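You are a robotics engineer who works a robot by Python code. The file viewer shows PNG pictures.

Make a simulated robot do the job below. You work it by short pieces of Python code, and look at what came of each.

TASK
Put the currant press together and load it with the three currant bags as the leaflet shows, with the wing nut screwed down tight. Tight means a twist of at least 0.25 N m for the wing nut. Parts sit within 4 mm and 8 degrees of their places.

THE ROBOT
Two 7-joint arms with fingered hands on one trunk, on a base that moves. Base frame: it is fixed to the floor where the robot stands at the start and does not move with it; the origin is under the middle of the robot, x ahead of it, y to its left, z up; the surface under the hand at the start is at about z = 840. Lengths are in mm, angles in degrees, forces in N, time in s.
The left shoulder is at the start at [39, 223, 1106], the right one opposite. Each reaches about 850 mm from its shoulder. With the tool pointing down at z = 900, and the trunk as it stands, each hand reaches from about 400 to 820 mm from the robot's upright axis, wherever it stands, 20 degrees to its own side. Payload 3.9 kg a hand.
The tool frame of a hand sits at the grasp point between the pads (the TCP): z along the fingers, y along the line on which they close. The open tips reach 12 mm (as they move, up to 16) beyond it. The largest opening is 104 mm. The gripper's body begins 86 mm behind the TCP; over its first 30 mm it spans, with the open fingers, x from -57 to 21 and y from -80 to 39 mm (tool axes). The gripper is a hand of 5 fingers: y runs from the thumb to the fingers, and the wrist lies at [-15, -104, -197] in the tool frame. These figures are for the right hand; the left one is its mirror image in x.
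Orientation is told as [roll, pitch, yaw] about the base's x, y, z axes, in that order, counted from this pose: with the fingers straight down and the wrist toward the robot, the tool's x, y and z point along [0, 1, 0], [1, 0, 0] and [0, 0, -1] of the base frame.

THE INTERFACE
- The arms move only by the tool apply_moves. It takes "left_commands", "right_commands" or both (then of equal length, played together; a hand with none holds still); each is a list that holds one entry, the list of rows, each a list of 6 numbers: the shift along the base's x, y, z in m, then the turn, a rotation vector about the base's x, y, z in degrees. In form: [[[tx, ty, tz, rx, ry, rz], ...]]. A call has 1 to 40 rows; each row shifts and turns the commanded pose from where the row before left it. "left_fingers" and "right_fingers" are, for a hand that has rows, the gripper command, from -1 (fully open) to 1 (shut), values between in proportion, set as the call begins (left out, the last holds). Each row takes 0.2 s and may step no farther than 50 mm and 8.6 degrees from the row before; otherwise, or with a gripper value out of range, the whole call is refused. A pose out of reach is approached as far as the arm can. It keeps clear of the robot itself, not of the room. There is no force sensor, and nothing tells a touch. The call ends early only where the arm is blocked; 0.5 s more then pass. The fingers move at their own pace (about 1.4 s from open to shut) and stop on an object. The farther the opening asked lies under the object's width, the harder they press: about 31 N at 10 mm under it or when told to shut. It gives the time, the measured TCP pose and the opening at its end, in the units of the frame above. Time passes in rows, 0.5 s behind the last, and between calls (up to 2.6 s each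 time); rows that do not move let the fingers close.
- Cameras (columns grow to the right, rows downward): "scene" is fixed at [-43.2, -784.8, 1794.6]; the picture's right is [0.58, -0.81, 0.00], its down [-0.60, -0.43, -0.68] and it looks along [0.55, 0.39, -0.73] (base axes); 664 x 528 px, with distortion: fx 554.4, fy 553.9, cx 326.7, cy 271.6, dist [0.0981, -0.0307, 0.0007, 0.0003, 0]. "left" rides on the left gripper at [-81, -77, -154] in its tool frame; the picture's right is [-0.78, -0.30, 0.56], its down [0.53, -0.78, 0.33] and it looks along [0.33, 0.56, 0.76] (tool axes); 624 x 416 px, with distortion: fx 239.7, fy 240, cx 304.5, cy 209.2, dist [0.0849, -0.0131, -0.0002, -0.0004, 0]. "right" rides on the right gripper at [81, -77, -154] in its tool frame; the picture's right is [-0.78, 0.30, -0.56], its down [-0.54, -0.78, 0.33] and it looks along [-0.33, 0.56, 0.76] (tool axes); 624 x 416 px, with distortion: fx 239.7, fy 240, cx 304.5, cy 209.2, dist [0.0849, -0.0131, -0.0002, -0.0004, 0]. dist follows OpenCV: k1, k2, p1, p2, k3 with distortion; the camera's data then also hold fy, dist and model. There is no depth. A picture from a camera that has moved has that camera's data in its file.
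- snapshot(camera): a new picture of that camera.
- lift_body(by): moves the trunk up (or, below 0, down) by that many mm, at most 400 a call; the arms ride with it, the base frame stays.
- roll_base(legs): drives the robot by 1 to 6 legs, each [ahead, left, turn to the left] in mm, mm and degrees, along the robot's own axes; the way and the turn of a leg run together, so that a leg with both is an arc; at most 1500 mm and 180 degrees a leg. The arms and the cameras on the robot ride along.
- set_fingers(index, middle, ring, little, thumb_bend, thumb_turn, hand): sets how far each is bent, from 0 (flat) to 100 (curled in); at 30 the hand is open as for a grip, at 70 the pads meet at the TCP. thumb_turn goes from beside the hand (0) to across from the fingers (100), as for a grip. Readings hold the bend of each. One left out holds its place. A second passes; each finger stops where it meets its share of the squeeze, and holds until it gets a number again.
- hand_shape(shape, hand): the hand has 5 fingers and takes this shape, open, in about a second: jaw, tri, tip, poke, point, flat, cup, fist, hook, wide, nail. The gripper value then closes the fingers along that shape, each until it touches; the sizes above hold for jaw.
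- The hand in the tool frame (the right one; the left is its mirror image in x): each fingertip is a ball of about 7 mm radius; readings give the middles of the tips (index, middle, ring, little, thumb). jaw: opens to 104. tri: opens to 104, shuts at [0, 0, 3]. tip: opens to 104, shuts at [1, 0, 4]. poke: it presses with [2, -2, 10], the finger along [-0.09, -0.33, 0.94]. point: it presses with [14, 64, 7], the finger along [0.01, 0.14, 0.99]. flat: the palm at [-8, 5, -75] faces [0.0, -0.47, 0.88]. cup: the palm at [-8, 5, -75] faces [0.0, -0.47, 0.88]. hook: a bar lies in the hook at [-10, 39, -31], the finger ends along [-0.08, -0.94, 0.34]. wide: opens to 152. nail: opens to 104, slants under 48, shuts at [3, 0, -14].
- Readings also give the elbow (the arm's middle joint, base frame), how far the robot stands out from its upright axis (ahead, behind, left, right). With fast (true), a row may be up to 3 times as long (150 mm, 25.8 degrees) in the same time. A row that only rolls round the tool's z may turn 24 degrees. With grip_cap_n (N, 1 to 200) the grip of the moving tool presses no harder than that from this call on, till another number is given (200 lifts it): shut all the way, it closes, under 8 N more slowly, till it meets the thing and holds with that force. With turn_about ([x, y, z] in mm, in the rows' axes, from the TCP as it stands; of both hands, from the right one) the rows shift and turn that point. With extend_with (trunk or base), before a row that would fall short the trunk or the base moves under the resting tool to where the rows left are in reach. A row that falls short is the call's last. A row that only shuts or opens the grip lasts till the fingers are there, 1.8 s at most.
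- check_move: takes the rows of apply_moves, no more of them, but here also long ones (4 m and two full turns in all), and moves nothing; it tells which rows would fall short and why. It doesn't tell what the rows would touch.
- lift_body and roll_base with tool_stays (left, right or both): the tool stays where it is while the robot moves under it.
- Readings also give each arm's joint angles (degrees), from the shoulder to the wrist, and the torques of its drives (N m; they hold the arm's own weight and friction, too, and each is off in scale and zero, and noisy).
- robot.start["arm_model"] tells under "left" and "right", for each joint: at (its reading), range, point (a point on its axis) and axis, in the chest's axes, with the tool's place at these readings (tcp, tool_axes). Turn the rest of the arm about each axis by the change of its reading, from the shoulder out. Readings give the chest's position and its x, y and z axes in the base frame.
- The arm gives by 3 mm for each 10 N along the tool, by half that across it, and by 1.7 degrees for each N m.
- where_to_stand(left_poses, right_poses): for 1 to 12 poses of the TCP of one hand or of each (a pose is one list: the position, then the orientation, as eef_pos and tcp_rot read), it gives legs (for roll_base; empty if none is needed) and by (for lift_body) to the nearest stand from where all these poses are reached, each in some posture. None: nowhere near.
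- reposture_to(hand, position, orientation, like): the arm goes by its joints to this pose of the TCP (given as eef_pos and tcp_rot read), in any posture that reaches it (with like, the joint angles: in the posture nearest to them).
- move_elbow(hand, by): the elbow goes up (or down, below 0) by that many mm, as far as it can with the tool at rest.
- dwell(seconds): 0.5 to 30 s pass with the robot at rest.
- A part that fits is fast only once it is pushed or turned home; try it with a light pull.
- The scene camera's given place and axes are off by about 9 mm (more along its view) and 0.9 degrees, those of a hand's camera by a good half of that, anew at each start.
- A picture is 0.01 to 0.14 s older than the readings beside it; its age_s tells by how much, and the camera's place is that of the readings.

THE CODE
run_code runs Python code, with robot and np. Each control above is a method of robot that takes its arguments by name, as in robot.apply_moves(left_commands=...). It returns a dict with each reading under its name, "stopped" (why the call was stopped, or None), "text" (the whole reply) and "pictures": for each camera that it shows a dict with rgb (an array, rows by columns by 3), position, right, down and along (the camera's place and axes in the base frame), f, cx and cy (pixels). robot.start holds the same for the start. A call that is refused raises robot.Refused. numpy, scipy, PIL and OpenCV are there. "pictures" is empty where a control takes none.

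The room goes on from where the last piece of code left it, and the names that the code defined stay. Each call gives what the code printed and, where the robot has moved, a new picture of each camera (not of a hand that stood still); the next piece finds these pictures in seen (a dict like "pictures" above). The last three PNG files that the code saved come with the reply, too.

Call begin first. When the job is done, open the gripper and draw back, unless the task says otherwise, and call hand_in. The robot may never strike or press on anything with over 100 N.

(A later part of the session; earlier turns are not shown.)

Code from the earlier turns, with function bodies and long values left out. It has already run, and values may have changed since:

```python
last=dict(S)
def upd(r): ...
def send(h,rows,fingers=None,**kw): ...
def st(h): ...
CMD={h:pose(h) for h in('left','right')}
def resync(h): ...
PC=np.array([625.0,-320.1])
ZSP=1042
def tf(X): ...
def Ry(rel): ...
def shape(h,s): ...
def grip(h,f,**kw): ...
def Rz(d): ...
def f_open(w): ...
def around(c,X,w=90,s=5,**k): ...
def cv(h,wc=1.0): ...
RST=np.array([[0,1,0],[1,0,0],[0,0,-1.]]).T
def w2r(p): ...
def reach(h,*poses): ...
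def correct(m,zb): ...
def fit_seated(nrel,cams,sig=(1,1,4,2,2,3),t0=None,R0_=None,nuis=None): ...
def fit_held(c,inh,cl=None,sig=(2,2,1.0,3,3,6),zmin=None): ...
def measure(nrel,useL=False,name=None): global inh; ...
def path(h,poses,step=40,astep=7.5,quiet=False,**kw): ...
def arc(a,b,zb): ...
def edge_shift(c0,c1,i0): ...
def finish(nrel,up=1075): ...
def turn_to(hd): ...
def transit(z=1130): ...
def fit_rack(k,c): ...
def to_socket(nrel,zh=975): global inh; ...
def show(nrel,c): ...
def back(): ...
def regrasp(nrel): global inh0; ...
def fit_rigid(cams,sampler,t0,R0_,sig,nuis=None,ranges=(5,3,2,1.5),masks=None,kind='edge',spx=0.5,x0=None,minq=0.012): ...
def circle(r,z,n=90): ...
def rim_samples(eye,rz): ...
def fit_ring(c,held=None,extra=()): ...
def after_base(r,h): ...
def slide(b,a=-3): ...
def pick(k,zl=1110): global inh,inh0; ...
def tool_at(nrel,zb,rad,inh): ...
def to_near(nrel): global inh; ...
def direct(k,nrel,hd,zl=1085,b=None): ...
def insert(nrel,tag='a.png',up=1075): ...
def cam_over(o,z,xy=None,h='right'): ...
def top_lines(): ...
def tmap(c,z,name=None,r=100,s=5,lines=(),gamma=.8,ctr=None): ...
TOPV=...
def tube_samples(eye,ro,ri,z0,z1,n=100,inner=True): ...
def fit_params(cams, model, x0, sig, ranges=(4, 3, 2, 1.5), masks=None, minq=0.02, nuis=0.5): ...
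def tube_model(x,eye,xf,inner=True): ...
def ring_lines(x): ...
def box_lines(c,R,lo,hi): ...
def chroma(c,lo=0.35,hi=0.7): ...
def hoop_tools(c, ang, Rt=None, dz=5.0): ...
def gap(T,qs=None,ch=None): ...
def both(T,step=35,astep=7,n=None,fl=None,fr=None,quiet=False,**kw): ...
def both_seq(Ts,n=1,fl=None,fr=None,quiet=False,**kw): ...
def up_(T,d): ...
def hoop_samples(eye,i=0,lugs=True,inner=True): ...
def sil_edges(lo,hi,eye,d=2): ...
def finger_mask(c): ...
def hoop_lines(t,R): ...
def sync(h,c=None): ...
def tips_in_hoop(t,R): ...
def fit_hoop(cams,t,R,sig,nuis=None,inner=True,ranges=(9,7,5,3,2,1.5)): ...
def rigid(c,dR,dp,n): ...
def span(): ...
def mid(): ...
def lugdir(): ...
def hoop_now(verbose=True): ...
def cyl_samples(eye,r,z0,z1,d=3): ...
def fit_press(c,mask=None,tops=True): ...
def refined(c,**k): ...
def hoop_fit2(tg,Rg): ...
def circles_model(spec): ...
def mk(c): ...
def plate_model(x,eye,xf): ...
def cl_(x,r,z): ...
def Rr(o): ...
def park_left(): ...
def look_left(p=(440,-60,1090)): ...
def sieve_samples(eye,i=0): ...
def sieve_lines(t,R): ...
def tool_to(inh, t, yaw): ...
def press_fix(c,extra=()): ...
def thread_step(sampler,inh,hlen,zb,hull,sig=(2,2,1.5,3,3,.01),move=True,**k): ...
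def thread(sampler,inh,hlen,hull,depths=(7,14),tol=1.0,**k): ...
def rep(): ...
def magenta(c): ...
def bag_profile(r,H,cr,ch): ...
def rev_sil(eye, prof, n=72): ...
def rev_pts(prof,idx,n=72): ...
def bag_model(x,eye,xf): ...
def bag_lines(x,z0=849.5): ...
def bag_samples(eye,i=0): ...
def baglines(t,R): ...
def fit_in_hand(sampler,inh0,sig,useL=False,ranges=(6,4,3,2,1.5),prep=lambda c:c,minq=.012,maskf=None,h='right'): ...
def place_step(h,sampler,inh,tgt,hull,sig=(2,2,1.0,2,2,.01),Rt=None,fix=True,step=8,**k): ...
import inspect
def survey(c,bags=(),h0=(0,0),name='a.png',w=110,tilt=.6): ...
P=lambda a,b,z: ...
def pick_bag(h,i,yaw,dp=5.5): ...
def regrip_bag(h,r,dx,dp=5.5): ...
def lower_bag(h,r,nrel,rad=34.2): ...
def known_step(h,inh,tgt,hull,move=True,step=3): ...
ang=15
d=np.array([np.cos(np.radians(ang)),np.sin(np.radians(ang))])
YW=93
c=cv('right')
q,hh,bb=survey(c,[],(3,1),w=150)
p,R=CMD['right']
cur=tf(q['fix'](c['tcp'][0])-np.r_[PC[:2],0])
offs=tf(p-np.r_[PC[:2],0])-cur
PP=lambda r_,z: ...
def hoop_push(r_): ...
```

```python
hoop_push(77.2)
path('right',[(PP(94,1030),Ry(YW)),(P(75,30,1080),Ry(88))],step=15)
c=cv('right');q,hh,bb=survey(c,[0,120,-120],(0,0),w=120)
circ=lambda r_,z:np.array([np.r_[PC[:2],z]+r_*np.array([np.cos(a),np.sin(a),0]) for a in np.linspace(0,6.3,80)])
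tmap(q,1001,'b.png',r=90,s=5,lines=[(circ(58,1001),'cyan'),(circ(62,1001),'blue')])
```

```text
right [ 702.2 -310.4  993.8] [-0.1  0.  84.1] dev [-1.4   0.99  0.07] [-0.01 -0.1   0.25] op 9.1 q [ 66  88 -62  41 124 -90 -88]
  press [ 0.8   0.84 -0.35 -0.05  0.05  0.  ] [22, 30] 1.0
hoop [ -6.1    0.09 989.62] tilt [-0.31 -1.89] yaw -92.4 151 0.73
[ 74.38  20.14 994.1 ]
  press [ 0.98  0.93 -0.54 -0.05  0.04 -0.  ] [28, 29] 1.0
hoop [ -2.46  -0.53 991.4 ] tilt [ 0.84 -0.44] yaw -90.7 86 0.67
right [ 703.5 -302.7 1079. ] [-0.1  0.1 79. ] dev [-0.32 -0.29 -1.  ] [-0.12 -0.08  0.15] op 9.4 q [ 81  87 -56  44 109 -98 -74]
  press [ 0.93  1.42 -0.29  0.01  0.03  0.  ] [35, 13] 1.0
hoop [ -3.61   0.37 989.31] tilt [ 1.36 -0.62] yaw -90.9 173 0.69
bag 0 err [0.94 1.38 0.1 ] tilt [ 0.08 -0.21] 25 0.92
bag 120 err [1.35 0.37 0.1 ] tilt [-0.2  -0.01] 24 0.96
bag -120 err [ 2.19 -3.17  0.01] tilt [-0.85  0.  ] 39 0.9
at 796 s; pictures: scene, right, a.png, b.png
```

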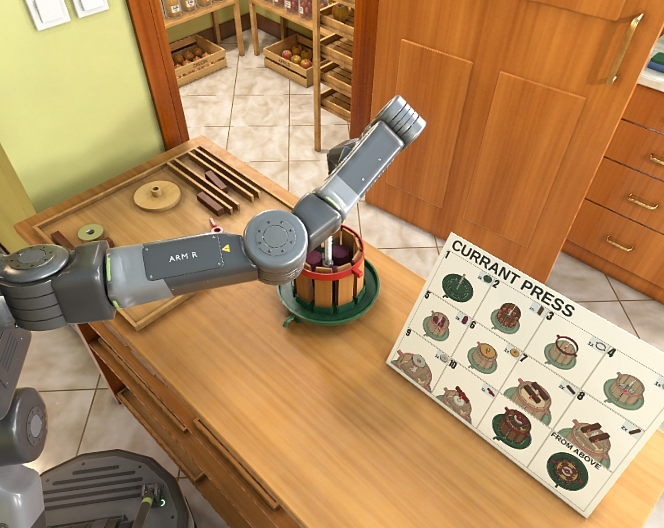

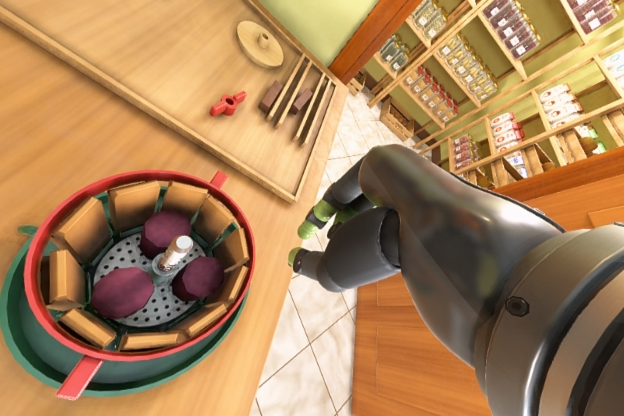

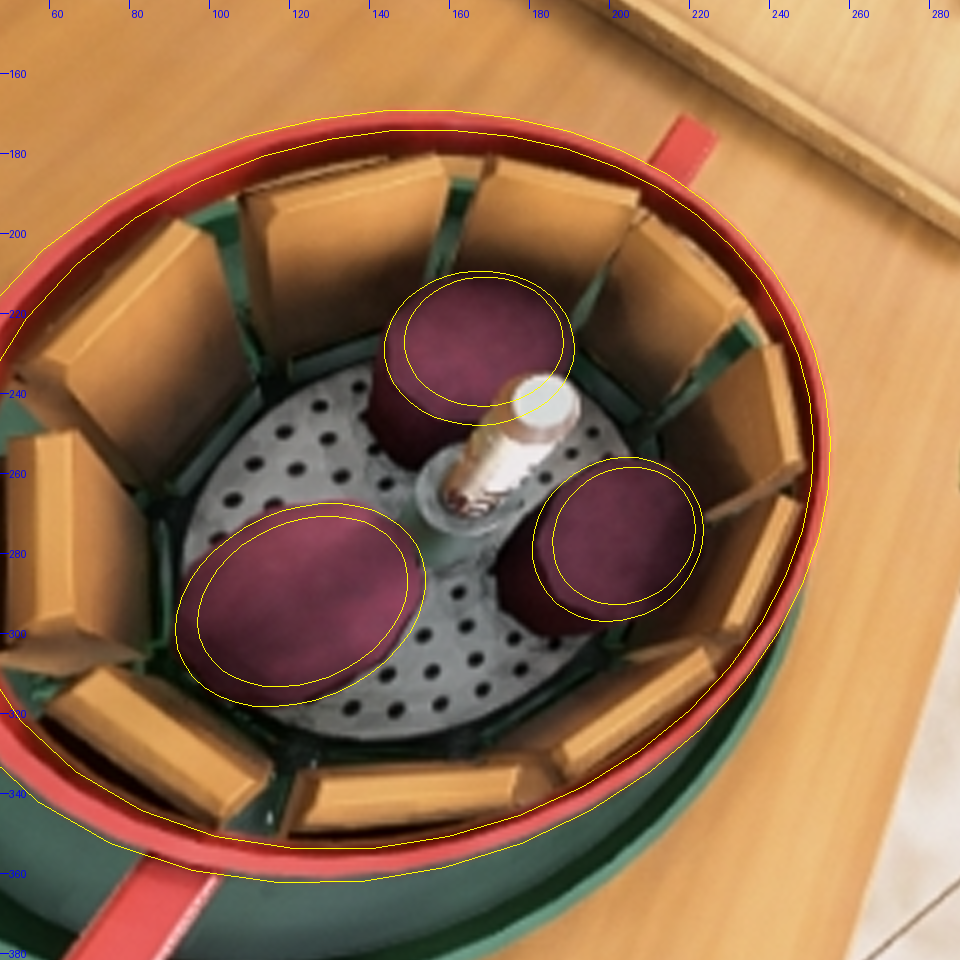

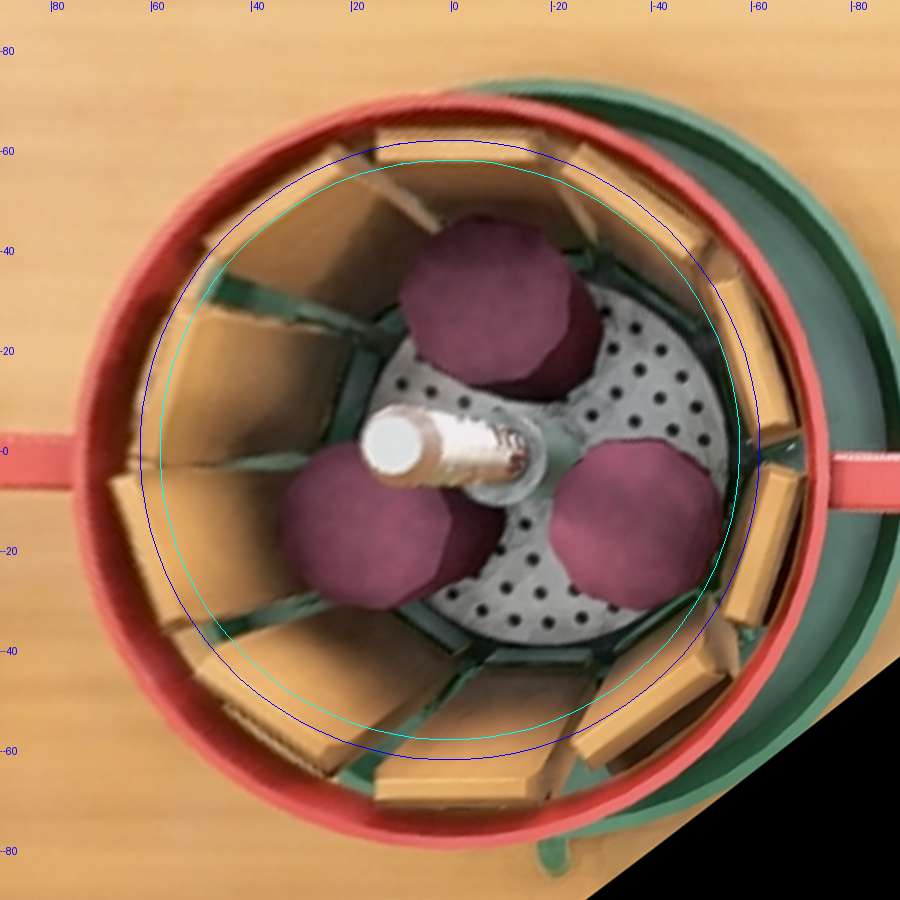

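```python
path('right',[(P(20,20,1125),Ry(45))]);turn_to(10.6)
path('right',[(TOPV[0]+[0,0,20],TOPV[1]),TOPV])
c=cv('right');sync('right',c);q,hh,bb=survey(c,[0,-120,120],(-3,0))
tmap(q,1001,'b.png',r=90,s=5,lines=[(circ(58,1001),'cyan'),(circ(62,1001),'blue')])
for y in (-75,-85): print(y,reach('right',(P(-60,0,1110),Ry(y/2)),(P(-95,-10,1080),Ry(y)),(P(-95,-10,994),Ry(y))))
```

```text
right [ 646.8 -305.3 1127. ] [-0.2 -0.1 35.7] dev [-1.13 -1.77  2.  ] [-0.1  -0.2  -0.15] op 9.4 q [ 80 112 -60  87 104 -73 -16]
base [-2.0, 0.1, 10.6] toward table -2.0 chest z 1193.5
right [ 669.3 -365.3 1108.6] [ 9.9 15.1  5.2] dev [ 0.64 -0.95 -1.24] [-0.11  0.09  0.23] op 9.4 q [ 94  43 -52  34  68 -92  -2]
  press [-0.35 -0.57 -0.11  0.01 -0.01  0.  ] [0, 15] 1.0
hoop [ -3.79   0.58 990.31] tilt [-1.95  0.75] yaw -91.3 221 0.82
bag 0 err [0.83 1.45 0.02] tilt [-0.   -0.01] 14 1.0
bag -120 err [ 1.68 -2.22  0.03] tilt [-0.03  0.01] 21 0.9
bag 120 err [ 1.29 -0.45  0.01] tilt [-0.01  0.02] 18 1.0
-75 True
-85 True
at 803 s; pictures: scene, right, left, a.png, b.png
```

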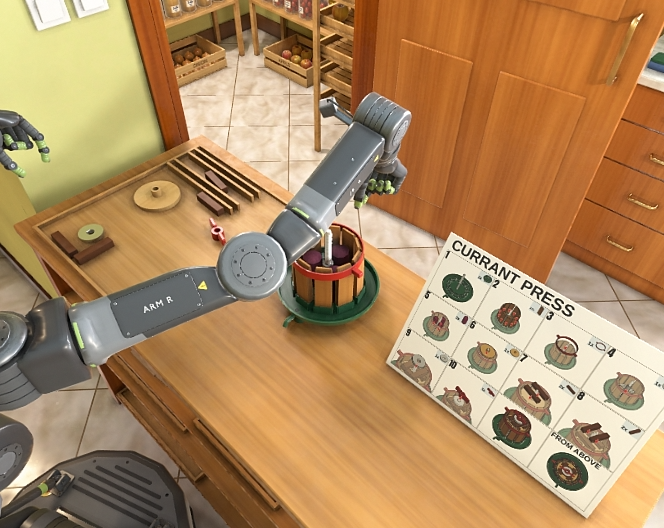

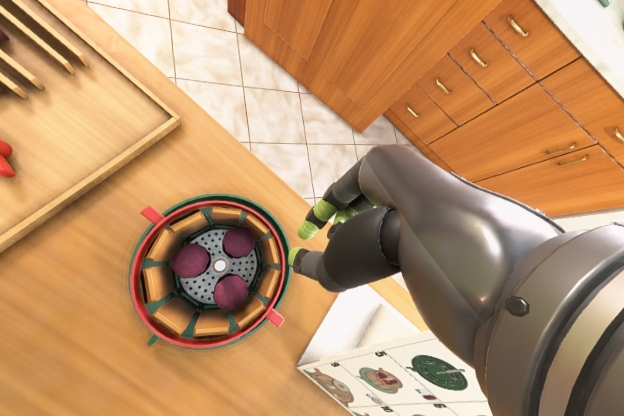

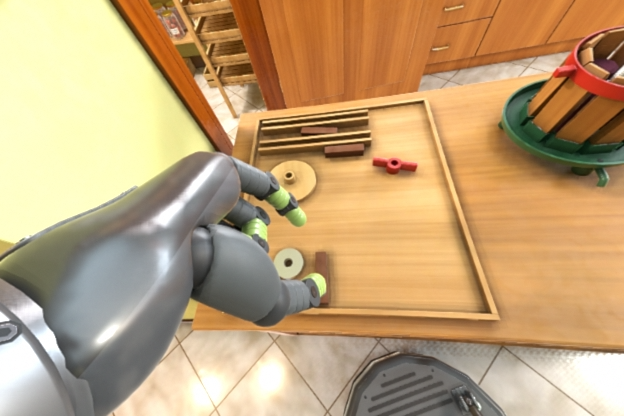

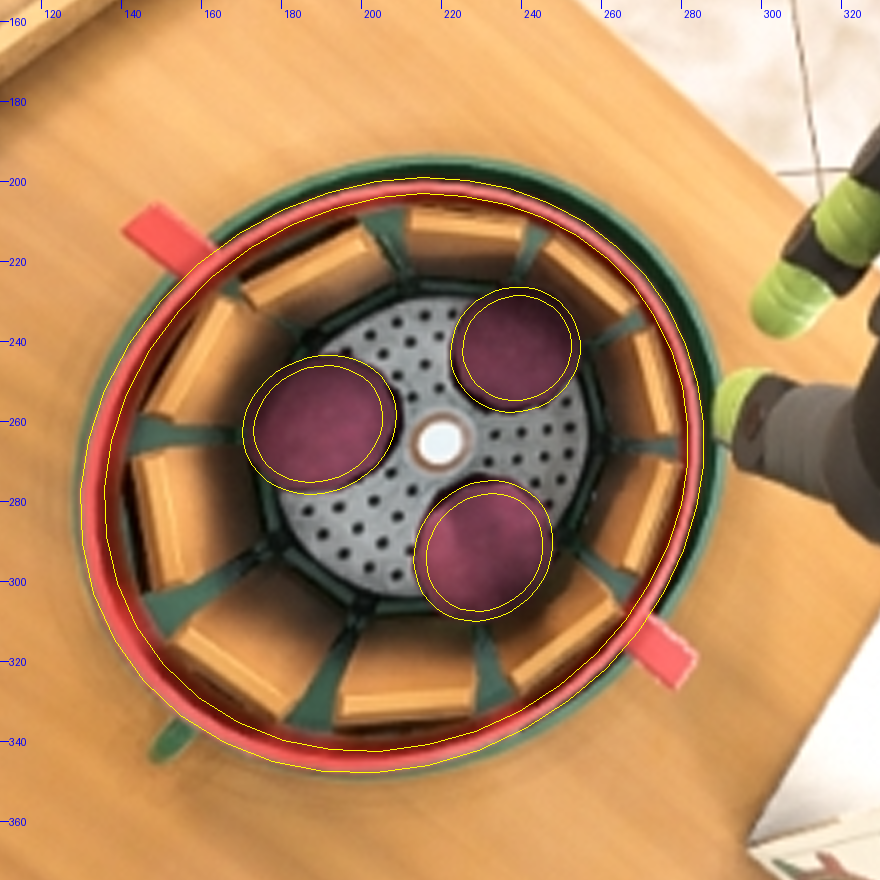

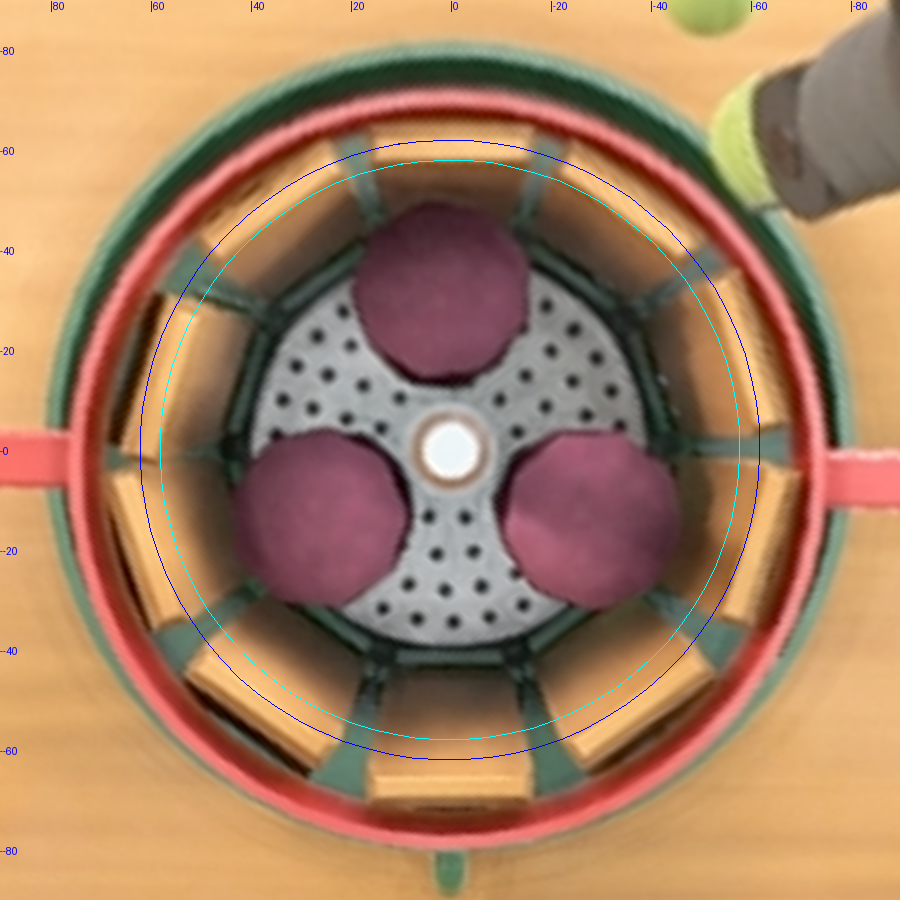

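```python
ang=182;d=np.array([np.cos(np.radians(ang)),np.sin(np.radians(ang))]);YW=-86
path('right',[(P(-60,0,1110),Ry(-40)),(P(96*d[0],96*d[1],1080),Ry(YW)),(P(96*d[0],96*d[1],1018),Ry(YW))],step=25)
c=cv('right');q,hh,bb=survey(c,[],(-3.5,0),w=150)
p,R=CMD['right'];cur=tf(q['fix'](c['tcp'][0])-np.r_[PC[:2],0]);offs=tf(p-np.r_[PC[:2],0])-cur;print(cur,offs,last['right_fingertips'])
path('right',[(PP(96,994),Ry(YW))],step=8)
def hoop_push(r_):
    path('right',[(PP(90,994),Ry(YW))],step=4,quiet=True);path('right',[(PP(r_,994),Ry(YW))],step=1.5)
    c=cv('right');q,hh,bb=survey(c,[],(r_-83.5)*d,w=150,name='b.png');print(tf(q['fix'](c['tcp'][0])-np.r_[PC[:2],0]))
    path('right',[(PP(89,994),Ry(YW))],step=1.5,quiet=True);path('right',[(PP(94,994),Ry(YW))],step=3,quiet=True)
    c=cv('right');q,hh,bb=survey(c,[],(0,0),w=150);return q
q=hoop_push(82.5)
tmap(q,1001,'b.png',r=90,s=5,lines=[(circ(58,1001),'cyan'),(circ(62,1001),'blue')])
```

```text
right [ 532.3 -308.1 1017.9] [ -0.1  -0.1 -95.2] dev [ 2.55  0.05 -0.1 ] [-0.09  0.11 -0.05] op 9.4 q [ 114   49 -120   92   82 -108  142]
  press [-0.41 -0.03 -0.34 -0.04 -0.06 -0.  ] [35, 30] 1.0
hoop [ -4.36  -0.16 988.86] tilt [-0.32  0.11] yaw -91.1 161 0.81
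[ -93.44   -3.52 1018.84] [-2.5   0.17 -0.84] [[1.2, 12.2, 4.3], [-9.1, -3.5, -47.9], [-24.8, -7.1, -55.0], [-37.2, -8.3, -62.7], [0.4, -12.5, 3.3]]
right [ 529.1 -307.9  993.4] [ -0.1  -0.1 -95.2] dev [ 1.8  -0.31  0.24] [-0.09  0.11 -0.05] op 9.4 q [ 114   49 -123   92   83 -105  143]
right [ 542.1 -309.7  993.8] [ -0.1   0.  -95.2] dev [ 1.4  -0.43  0.64] [ 0.01  0.1  -0.05] op 9.3 q [ 113   48 -122   89   82 -104  141]
  press [-1.18  0.66 -0.34 -0.01 -0.06 -0.  ] [37, 30] 0.99
hoop [ -1.02   0.9  989.15] tilt [0.01 0.45] yaw -90.9 143 0.85
[-82.39  -3.33 993.98]
  press [-0.76  1.13 -0.66  0.   -0.07  0.  ] [33, 30] 1.0
hoop [ -1.44   0.69 989.04] tilt [0.01 0.29] yaw -90.8 140 0.82
at 813 s; pictures: scene, right, a.png, b.png
```

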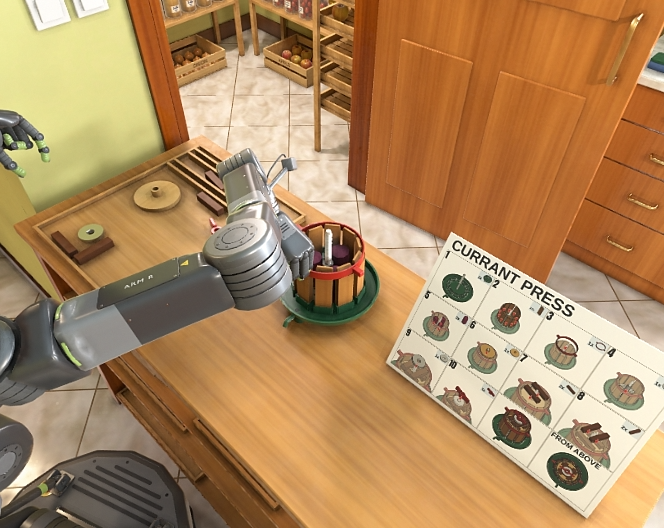

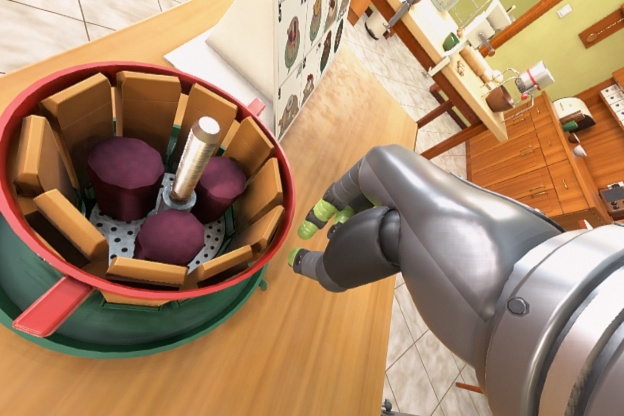

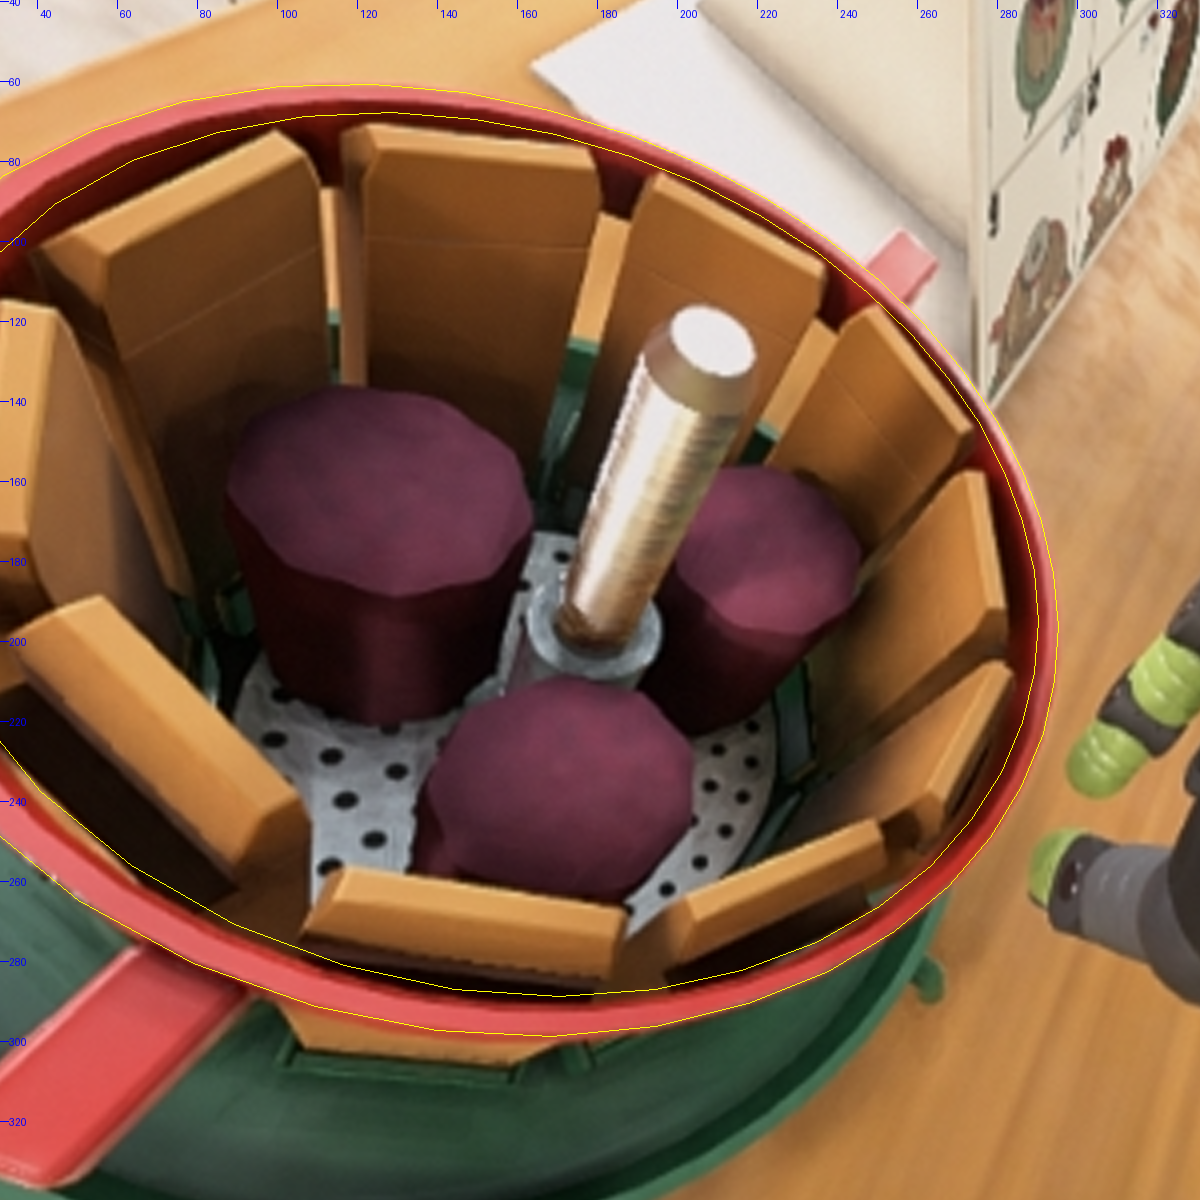

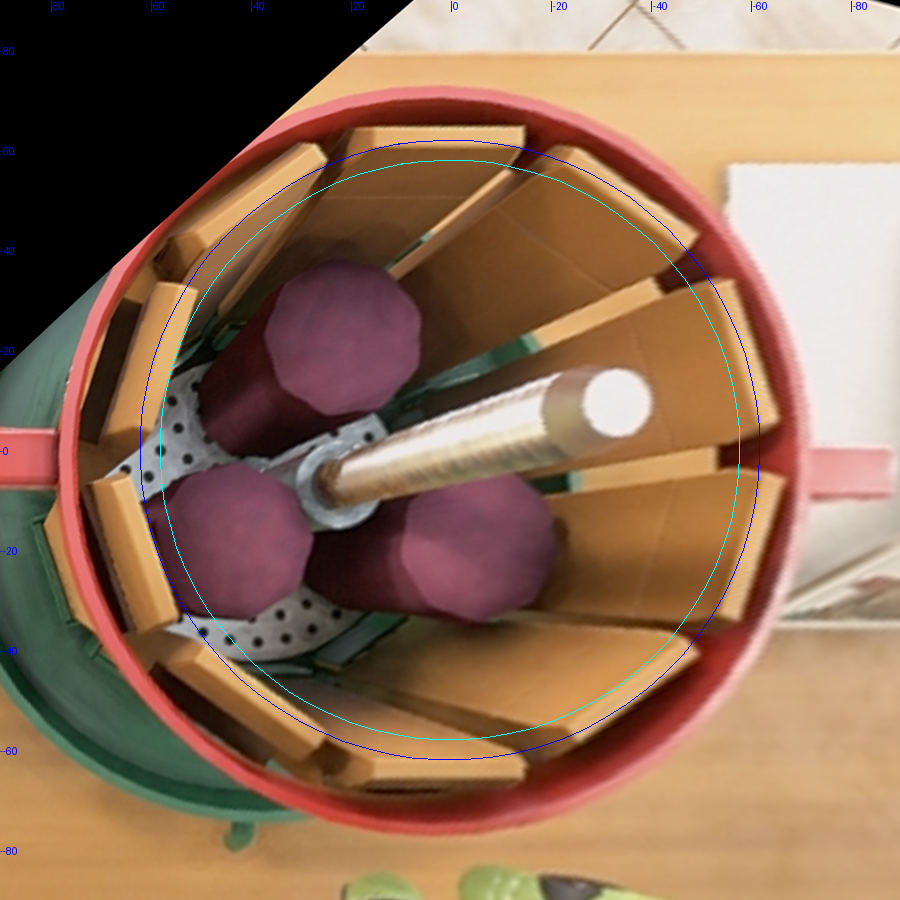

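```python
q=hoop_push(81.3)
path('right',[(PP(94,1030),Ry(YW)),(PP(94,1085),Ry(YW)),(P(-40,-10,1115),Ry(-35)),TOPV],step=25)
c=cv('right');sync('right',c);q,hh,bb=survey(c,[0,-120,120],(0,0))
def stave_boxes(z=1001): return [(np.array([P(*(Rz(36*k)@[a,b,0])[:2],z) for a,b in((62,-16),(68.5,-16),(68.5,16),(62,16),(62,-16))]),'blue') for k in range(10)]
tmap(q,1001,'b.png',r=90,s=5,lines=[(circ(58,1001),'cyan')]+stave_boxes())
```

```text
right [ 542.9 -308.6  993.8] [ -0.1  -0.1 -95.3] dev [1.01 0.82 0.64] [-0.09  0.11 -0.15] op 9.3 q [ 113   48 -122   89   82 -104  141]
  press [-1.08  0.46 -0.54 -0.02 -0.04  0.  ] [38, 30] 1.0
hoop [ -0.45   1.03 989.01] tilt [0.08 0.45] yaw -90.9 140 0.82
[-81.8   -2.89 994.35]
  press [-0.71  1.05  0.03  0.04 -0.05 -0.  ] [32, 30] 1.0
hoop [ -0.86   1.15 989.21] tilt [0.1  0.38] yaw -90.9 141 0.87
right [ 670.5 -365.4 1110.9] [10.1 14.8  5.3] dev [ 1.84 -1.05  1.06] [ 0.11 -0.19  0.27] op 9.3 q [ 110   46 -104   35  108  -79   -2]
  press [-1.05 -0.24 -0.23  0.02 -0.05  0.  ] [1, 15] 1.0
hoop [ -0.91   1.54 990.14] tilt [-1.72  0.41] yaw -91.2 202 0.68
bag 0 err [0.96 0.71 0.01] tilt [-0.01 -0.01] 16 1.0
bag -120 err [ 1.39 -2.11  0.03] tilt [-0.02  0.02] 20 0.9
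bag 120 err [ 1.03 -0.29  0.01] tilt [-0.01  0.01] 13 1.0
at 822 s; pictures: scene, right, a.png, b.png
```

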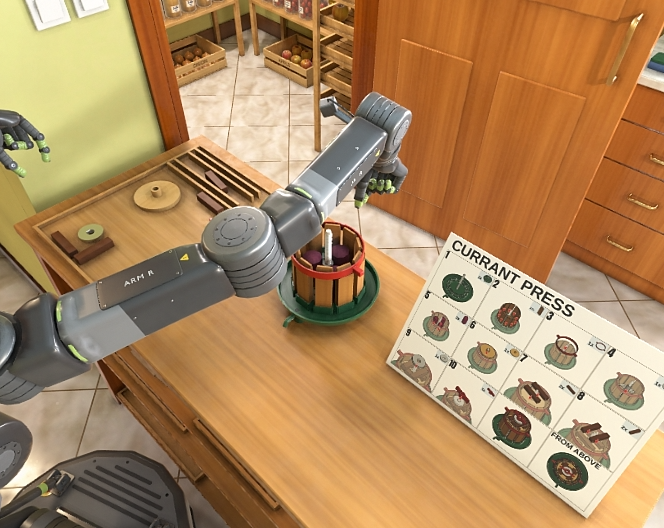

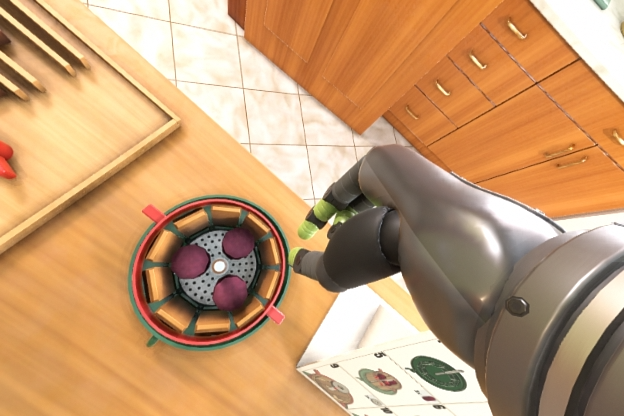

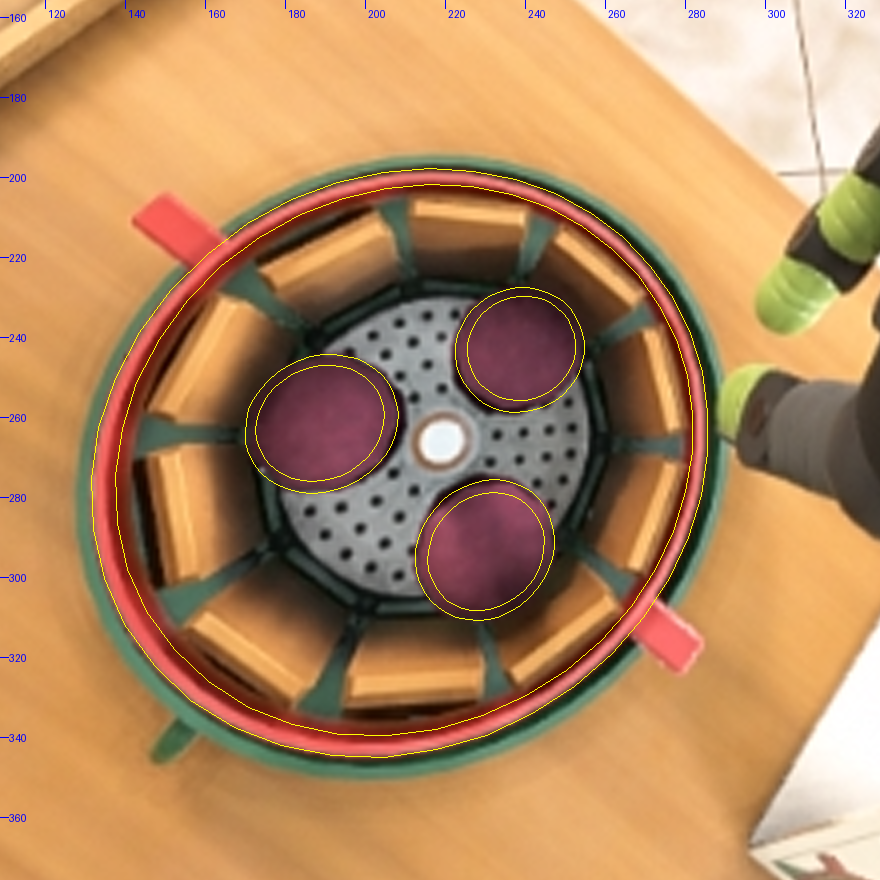

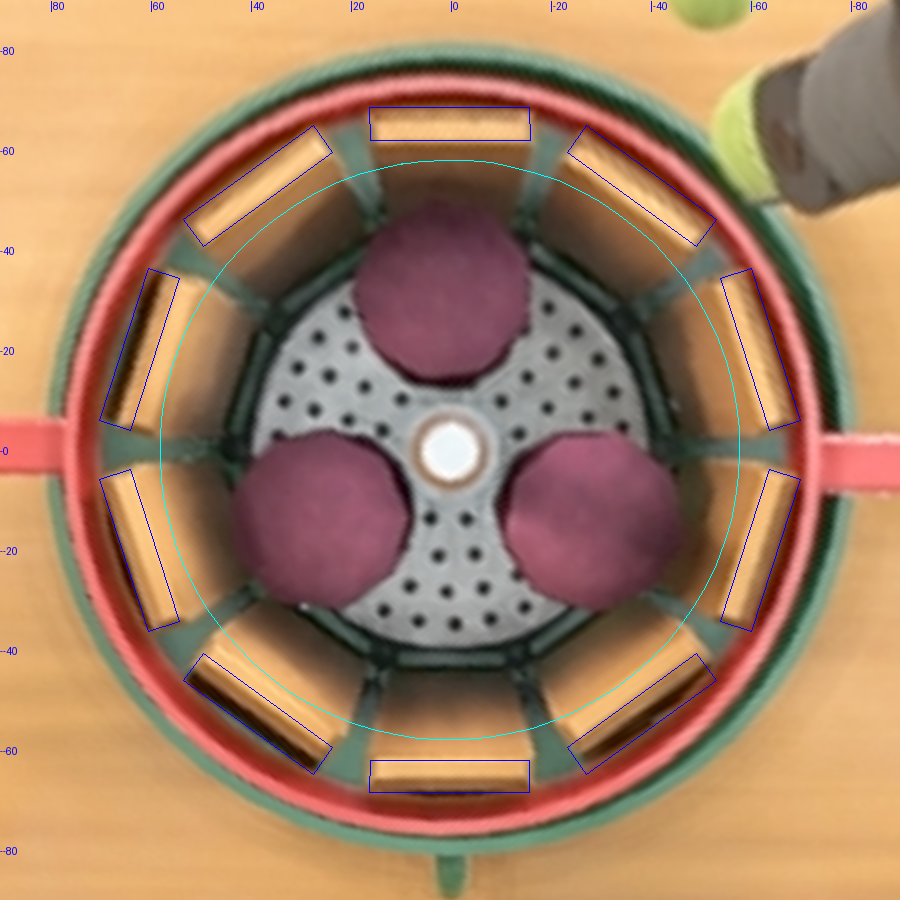

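```python
path('right',[(TOPV[0]+[0,0,25],TOPV[1]),transit()]);shape('right','tri');turn_to(45)
PL=np.array([639.55,236.2,880.4])
print(w2r(PL),reach('right',(PL+[0,0,120],Ry(30)),(PL-[0,0,7],Ry(30))))
```

```text
right [ 556.7 -218.8 1130.7] [ -0.1  -0.1 -14.5] dev [0.69 1.21 0.7 ] [-0.12 -0.07 -0.1 ] op 9.3 q [ 131   56 -117  105   77  -79   72]
base [-1.8, 3.8, 45.3] toward table -2.4 chest z 1194.7
[ 616.31 -292.4   880.4 ] True
at 826 s; pictures: scene, right, left
```

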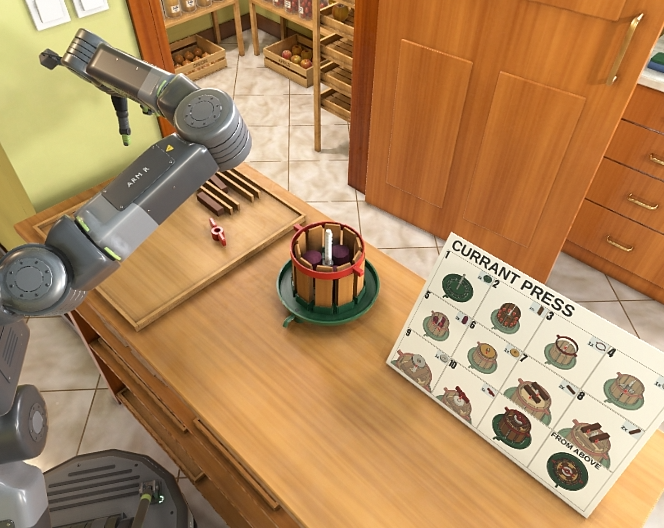

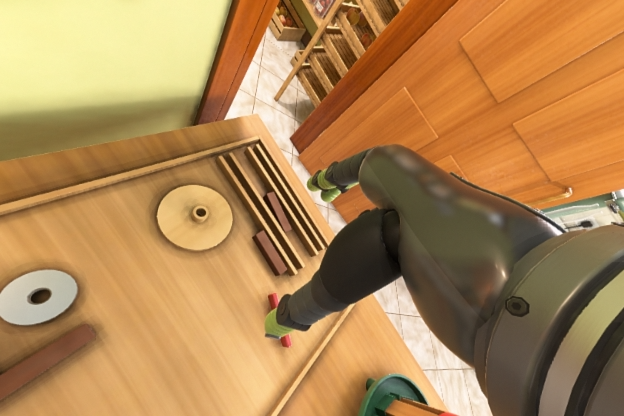

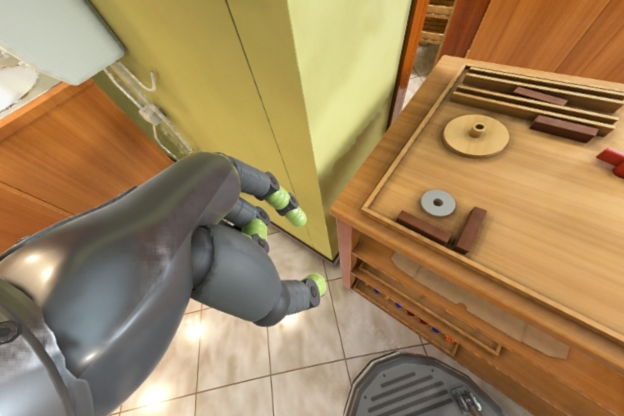

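```python
def plate_samples(eye,i=0):
    X1,D1=tube_samples(eye,58,1,-30.9,-18.9,90,False)
    o=[(X1,D1),circle(11.85,0,30),circle(6.92,0,20),cyl_samples(eye,11.85,-17,-2)];X,D=np.concatenate([a[0] for a in o]),np.concatenate([a[1] for a in o])
    t=np.linspace(0,1,30)[:,None,None];Q=X+(eye-X)*t*0.5;hid=((np.hypot(Q[...,0],Q[...,1])<14)&(Q[...,2]<2)).any(0)&(X[:,2]<-18)
    return X[~hid],D[~hid]
def platelines(t,R): return [t+cl_([0,0],r_,z)@R.T for r_,z in((58,-18.9),(58,-30.9),(11.85,0),(6.92,0))]
h='right';yaw=30
path(h,[(PL+[0,0,100],Ry(yaw)),(PL+[0,0,30],Ry(yaw))],fingers=f_open(46));c=cv(h,wc=0);sync(h,c);V4=c
r=fit_rigid([c],plate_samples,PL,np.eye(3),(2,2,.5,.1,.1,.01),masks=[finger_mask(c)],minq=.02,ranges=(5,3,2,1.5));print('plate',r['t'],r['n'],r['inl'])
pg=r['t']-[0,0,6.5];path(h,[(pg+[0,0,18],Ry(yaw)),(pg,Ry(yaw))],step=7)
c=cv(h);P_,R_=c['tcp'];V5=c
b=fit_rigid([c],plate_samples,r['t'],np.eye(3),(2,2,.5,.1,.1,.01),masks=[finger_mask(c)],minq=.02,ranges=(5,3,2,1.5));print('in tool',R_.T@(b['t']-P_),b['inl'],last['right_fingertips'])
around(c,b['t']-[0,0,10],w=100,s=4.5,name='a.png',lines=platelines(b['t'],b['R']))
```

```text
right [635.7 236.8 911.6] [-0.2 -0.4 20.6] dev [-3.85  0.6   1.2 ] [-0.05 -0.44 -0.25] op 45.0 q [ 101   38 -122   81   61  -55   84]
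plate [638.96 234.78 879.44] 124 0.8387096774193549
right [643.5 234.7 872.1] [ 0.   0.4 21.1] dev [ 4.54 -0.08 -0.84] [-0.14  0.37  0.25] op 45.1 q [  96   38 -122   77   59  -51   84]
in tool [ 0.32 -2.15 -6.78] 0.8125 [[9.2, 28.8, 4.5], [-8.7, 30.4, 3.6], [-24.8, -7.1, -55.0], [-36.7, -9.8, -61.8], [-0.1, -31.6, 3.2]]
at 830 s; pictures: scene, right, a.png
```

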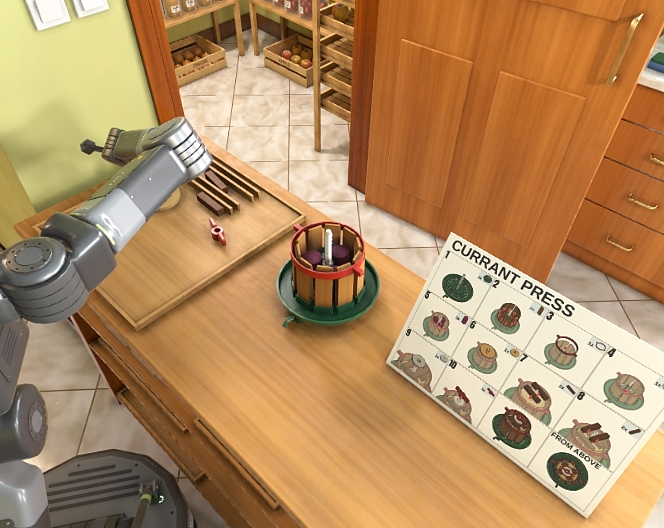

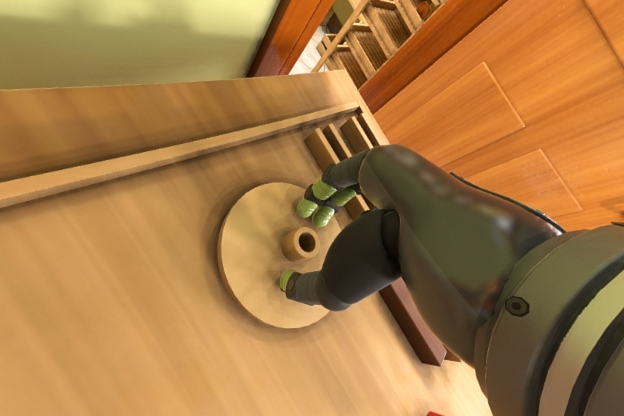

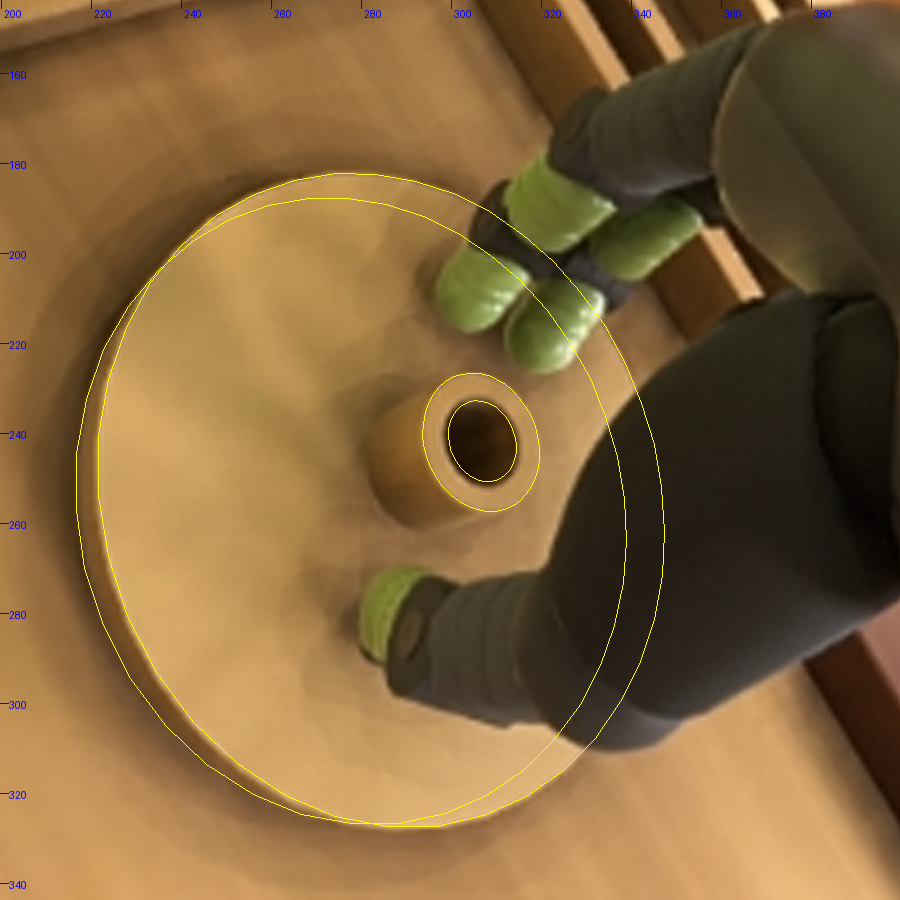

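```python
p,R=CMD[h];path(h,[(p+R@[.3,-2.5,0]+[0,0,.5],R)],step=3);send(h,[[0]*6])
grip(h,f_open(8));send(h,[[0]*6]*2)
p,R=CMD[h];path(h,[(p+[0,0,15],R)],step=4)
PK=dict(minq=.02,maskf=finger_mask)
r=fit_in_hand(plate_samples,(np.array([0,0,-6.5]),RST),(2,2,1.5,3,3,.01),**PK);around(r['cams'][0],r['t']-[0,0,10],w=100,s=4.5,name='a.png',lines=platelines(r['t'],r['R']));print(last['right_fingertips'])
```

```text
right [639.7 235.  872.8] [ 0.1  0.4 21.1] dev [ 3.19  0.83 -0.64] [-0.05  0.41  0.25] op 45.1 q [  96   38 -122   78   59  -51   84]
right opening 13.9 bend [64.0, 66.0, 100.0, 100.0, 63.0, 100.0] tips [[8.9, 12.7, 5.2], [-9.6, 12.6, 2.6], [-25.3, -5.3, -65.0], [-37.1, -5.9, -69.8], [0.2, -16.5, 2.9]]
right [639.4 236.5 887. ] [ 0.   0.6 21.2] dev [ 2.89  2.33 -1.44] [-0.22  0.56  0.35] op 13.1 q [  99   38 -123   79   61  -52   84]
  inh [-1.33  1.03 -5.84] [ 1.39  0.12 -0.  ] 113 0.87 op 13.1
[[9.1, 12.9, 4.0], [-9.6, 13.5, 4.3], [-24.4, -4.7, -65.5], [-37.1, -5.9, -69.8], [-0.2, -14.9, 3.0]]
at 835 s; pictures: scene, right, a.png
```

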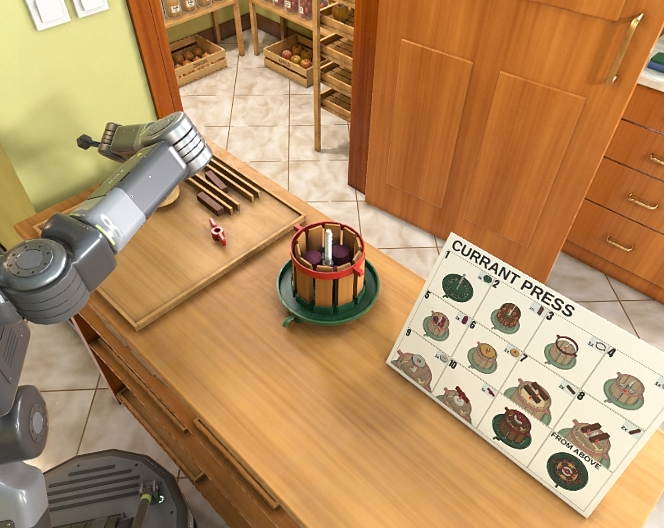

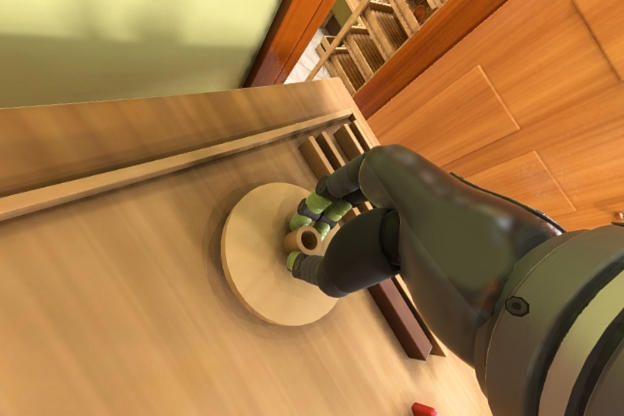

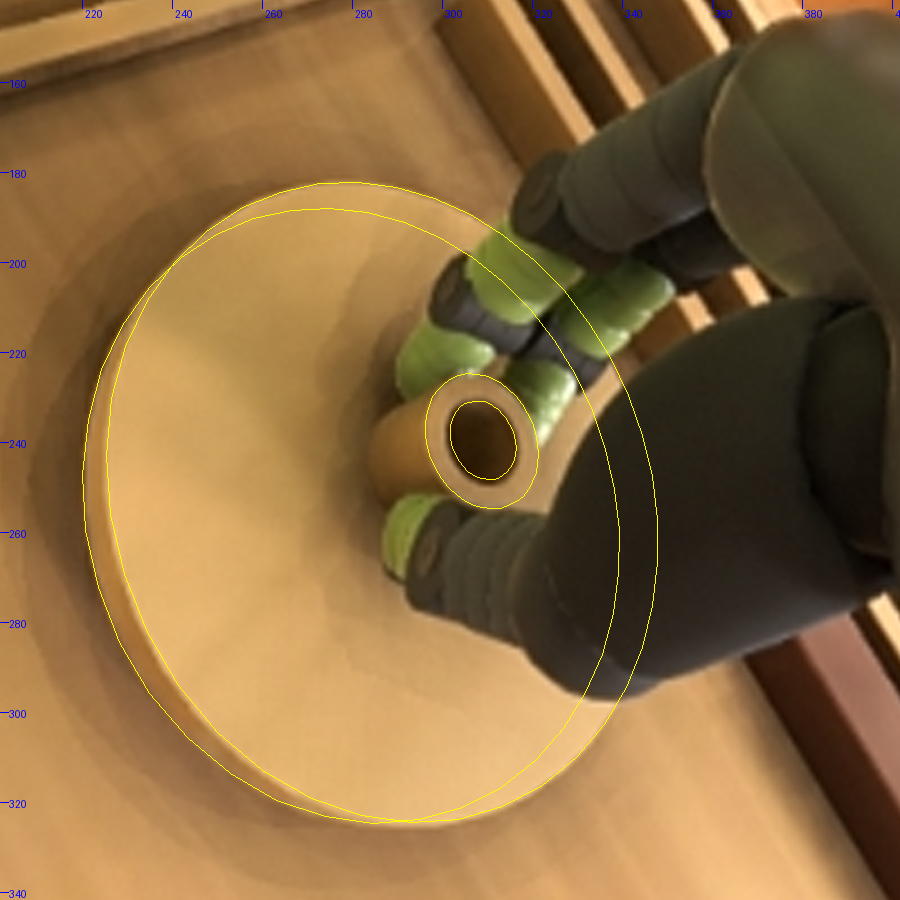

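```python
p,R=CMD[h];path(h,[(p+[0,0,60],R),(np.r_[p[:2],1080],R),transit(1130)],step=25)
print(last['right_elbow']);upd(robot.move_elbow(hand='right',by=-70));st('right');print(last['right_elbow']);
turn_to(10.6)
hullP=[[59*np.cos(a),59*np.sin(a),z] for a in np.linspace(0,2*np.pi,16,endpoint=False) for z in(-18.9,-30.9)]
pt,Rt=tool_to(r['inh'],np.r_[PC[:2],1095],0)
print(reach(h,(pt+[0,0,20],Rt),(pt-[0,0,110],Rt)))
path(h,[(pt+[0,0,20],Rt),(pt,Rt)],step=25);send(h,[[0]*6]*2)
r=thread_step(plate_samples,r['inh'],30.9,ZSP+10,hullP,move=False,**PK);c=r['cams'][0];sync(h,c)
around(c,np.r_[PC[:2],1020],w=130,s=3.5,name='a.png',lines=platelines(r['t'],r['R']))
```

```text
right [ 584.4  140.8 1127.5] [ 0.3  0.2 20.6] dev [ 2.13  0.3  -2.5 ] [0.21 0.29 0.3 ] op 13.0 q [ 130   56 -116  104   77  -79   72]
[466.3, -213.2, 1313.7]
right [ 584.1  141.6 1126.5] [ 0.   0.3 20.6] open 13.1 q [103.9  58.1 -82.8 103.9  66.2 -92.5  67.1] t 840.3
[490.6, -201.7, 1244.9]
base [0.3, -2.2, 10.9] toward table 0.6 chest z 1198.7
True
right [ 624.6 -316.4 1090.3] [ 0.1 -1.1 -8.9] dev [0.27 2.26 1.16] [0.26 0.25 0.25] op 13.1 q [ 98  65 -83  89  66 -75  45]
  inh [-1.96  0.5  -6.07] [1.16 1.42 0.01] 98 0.86 op 13.1
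  press [ 0.57 -0.74 -0.6  -0.02 -0.01  0.  ] [17, 18] 0.91 hoop off [-0.16  0.89 -0.95]
  bore-spindle [-0.88  2.34 23.89] tilt [-0.21 -1.46]
at 845 s; pictures: scene, right, left, a.png
```

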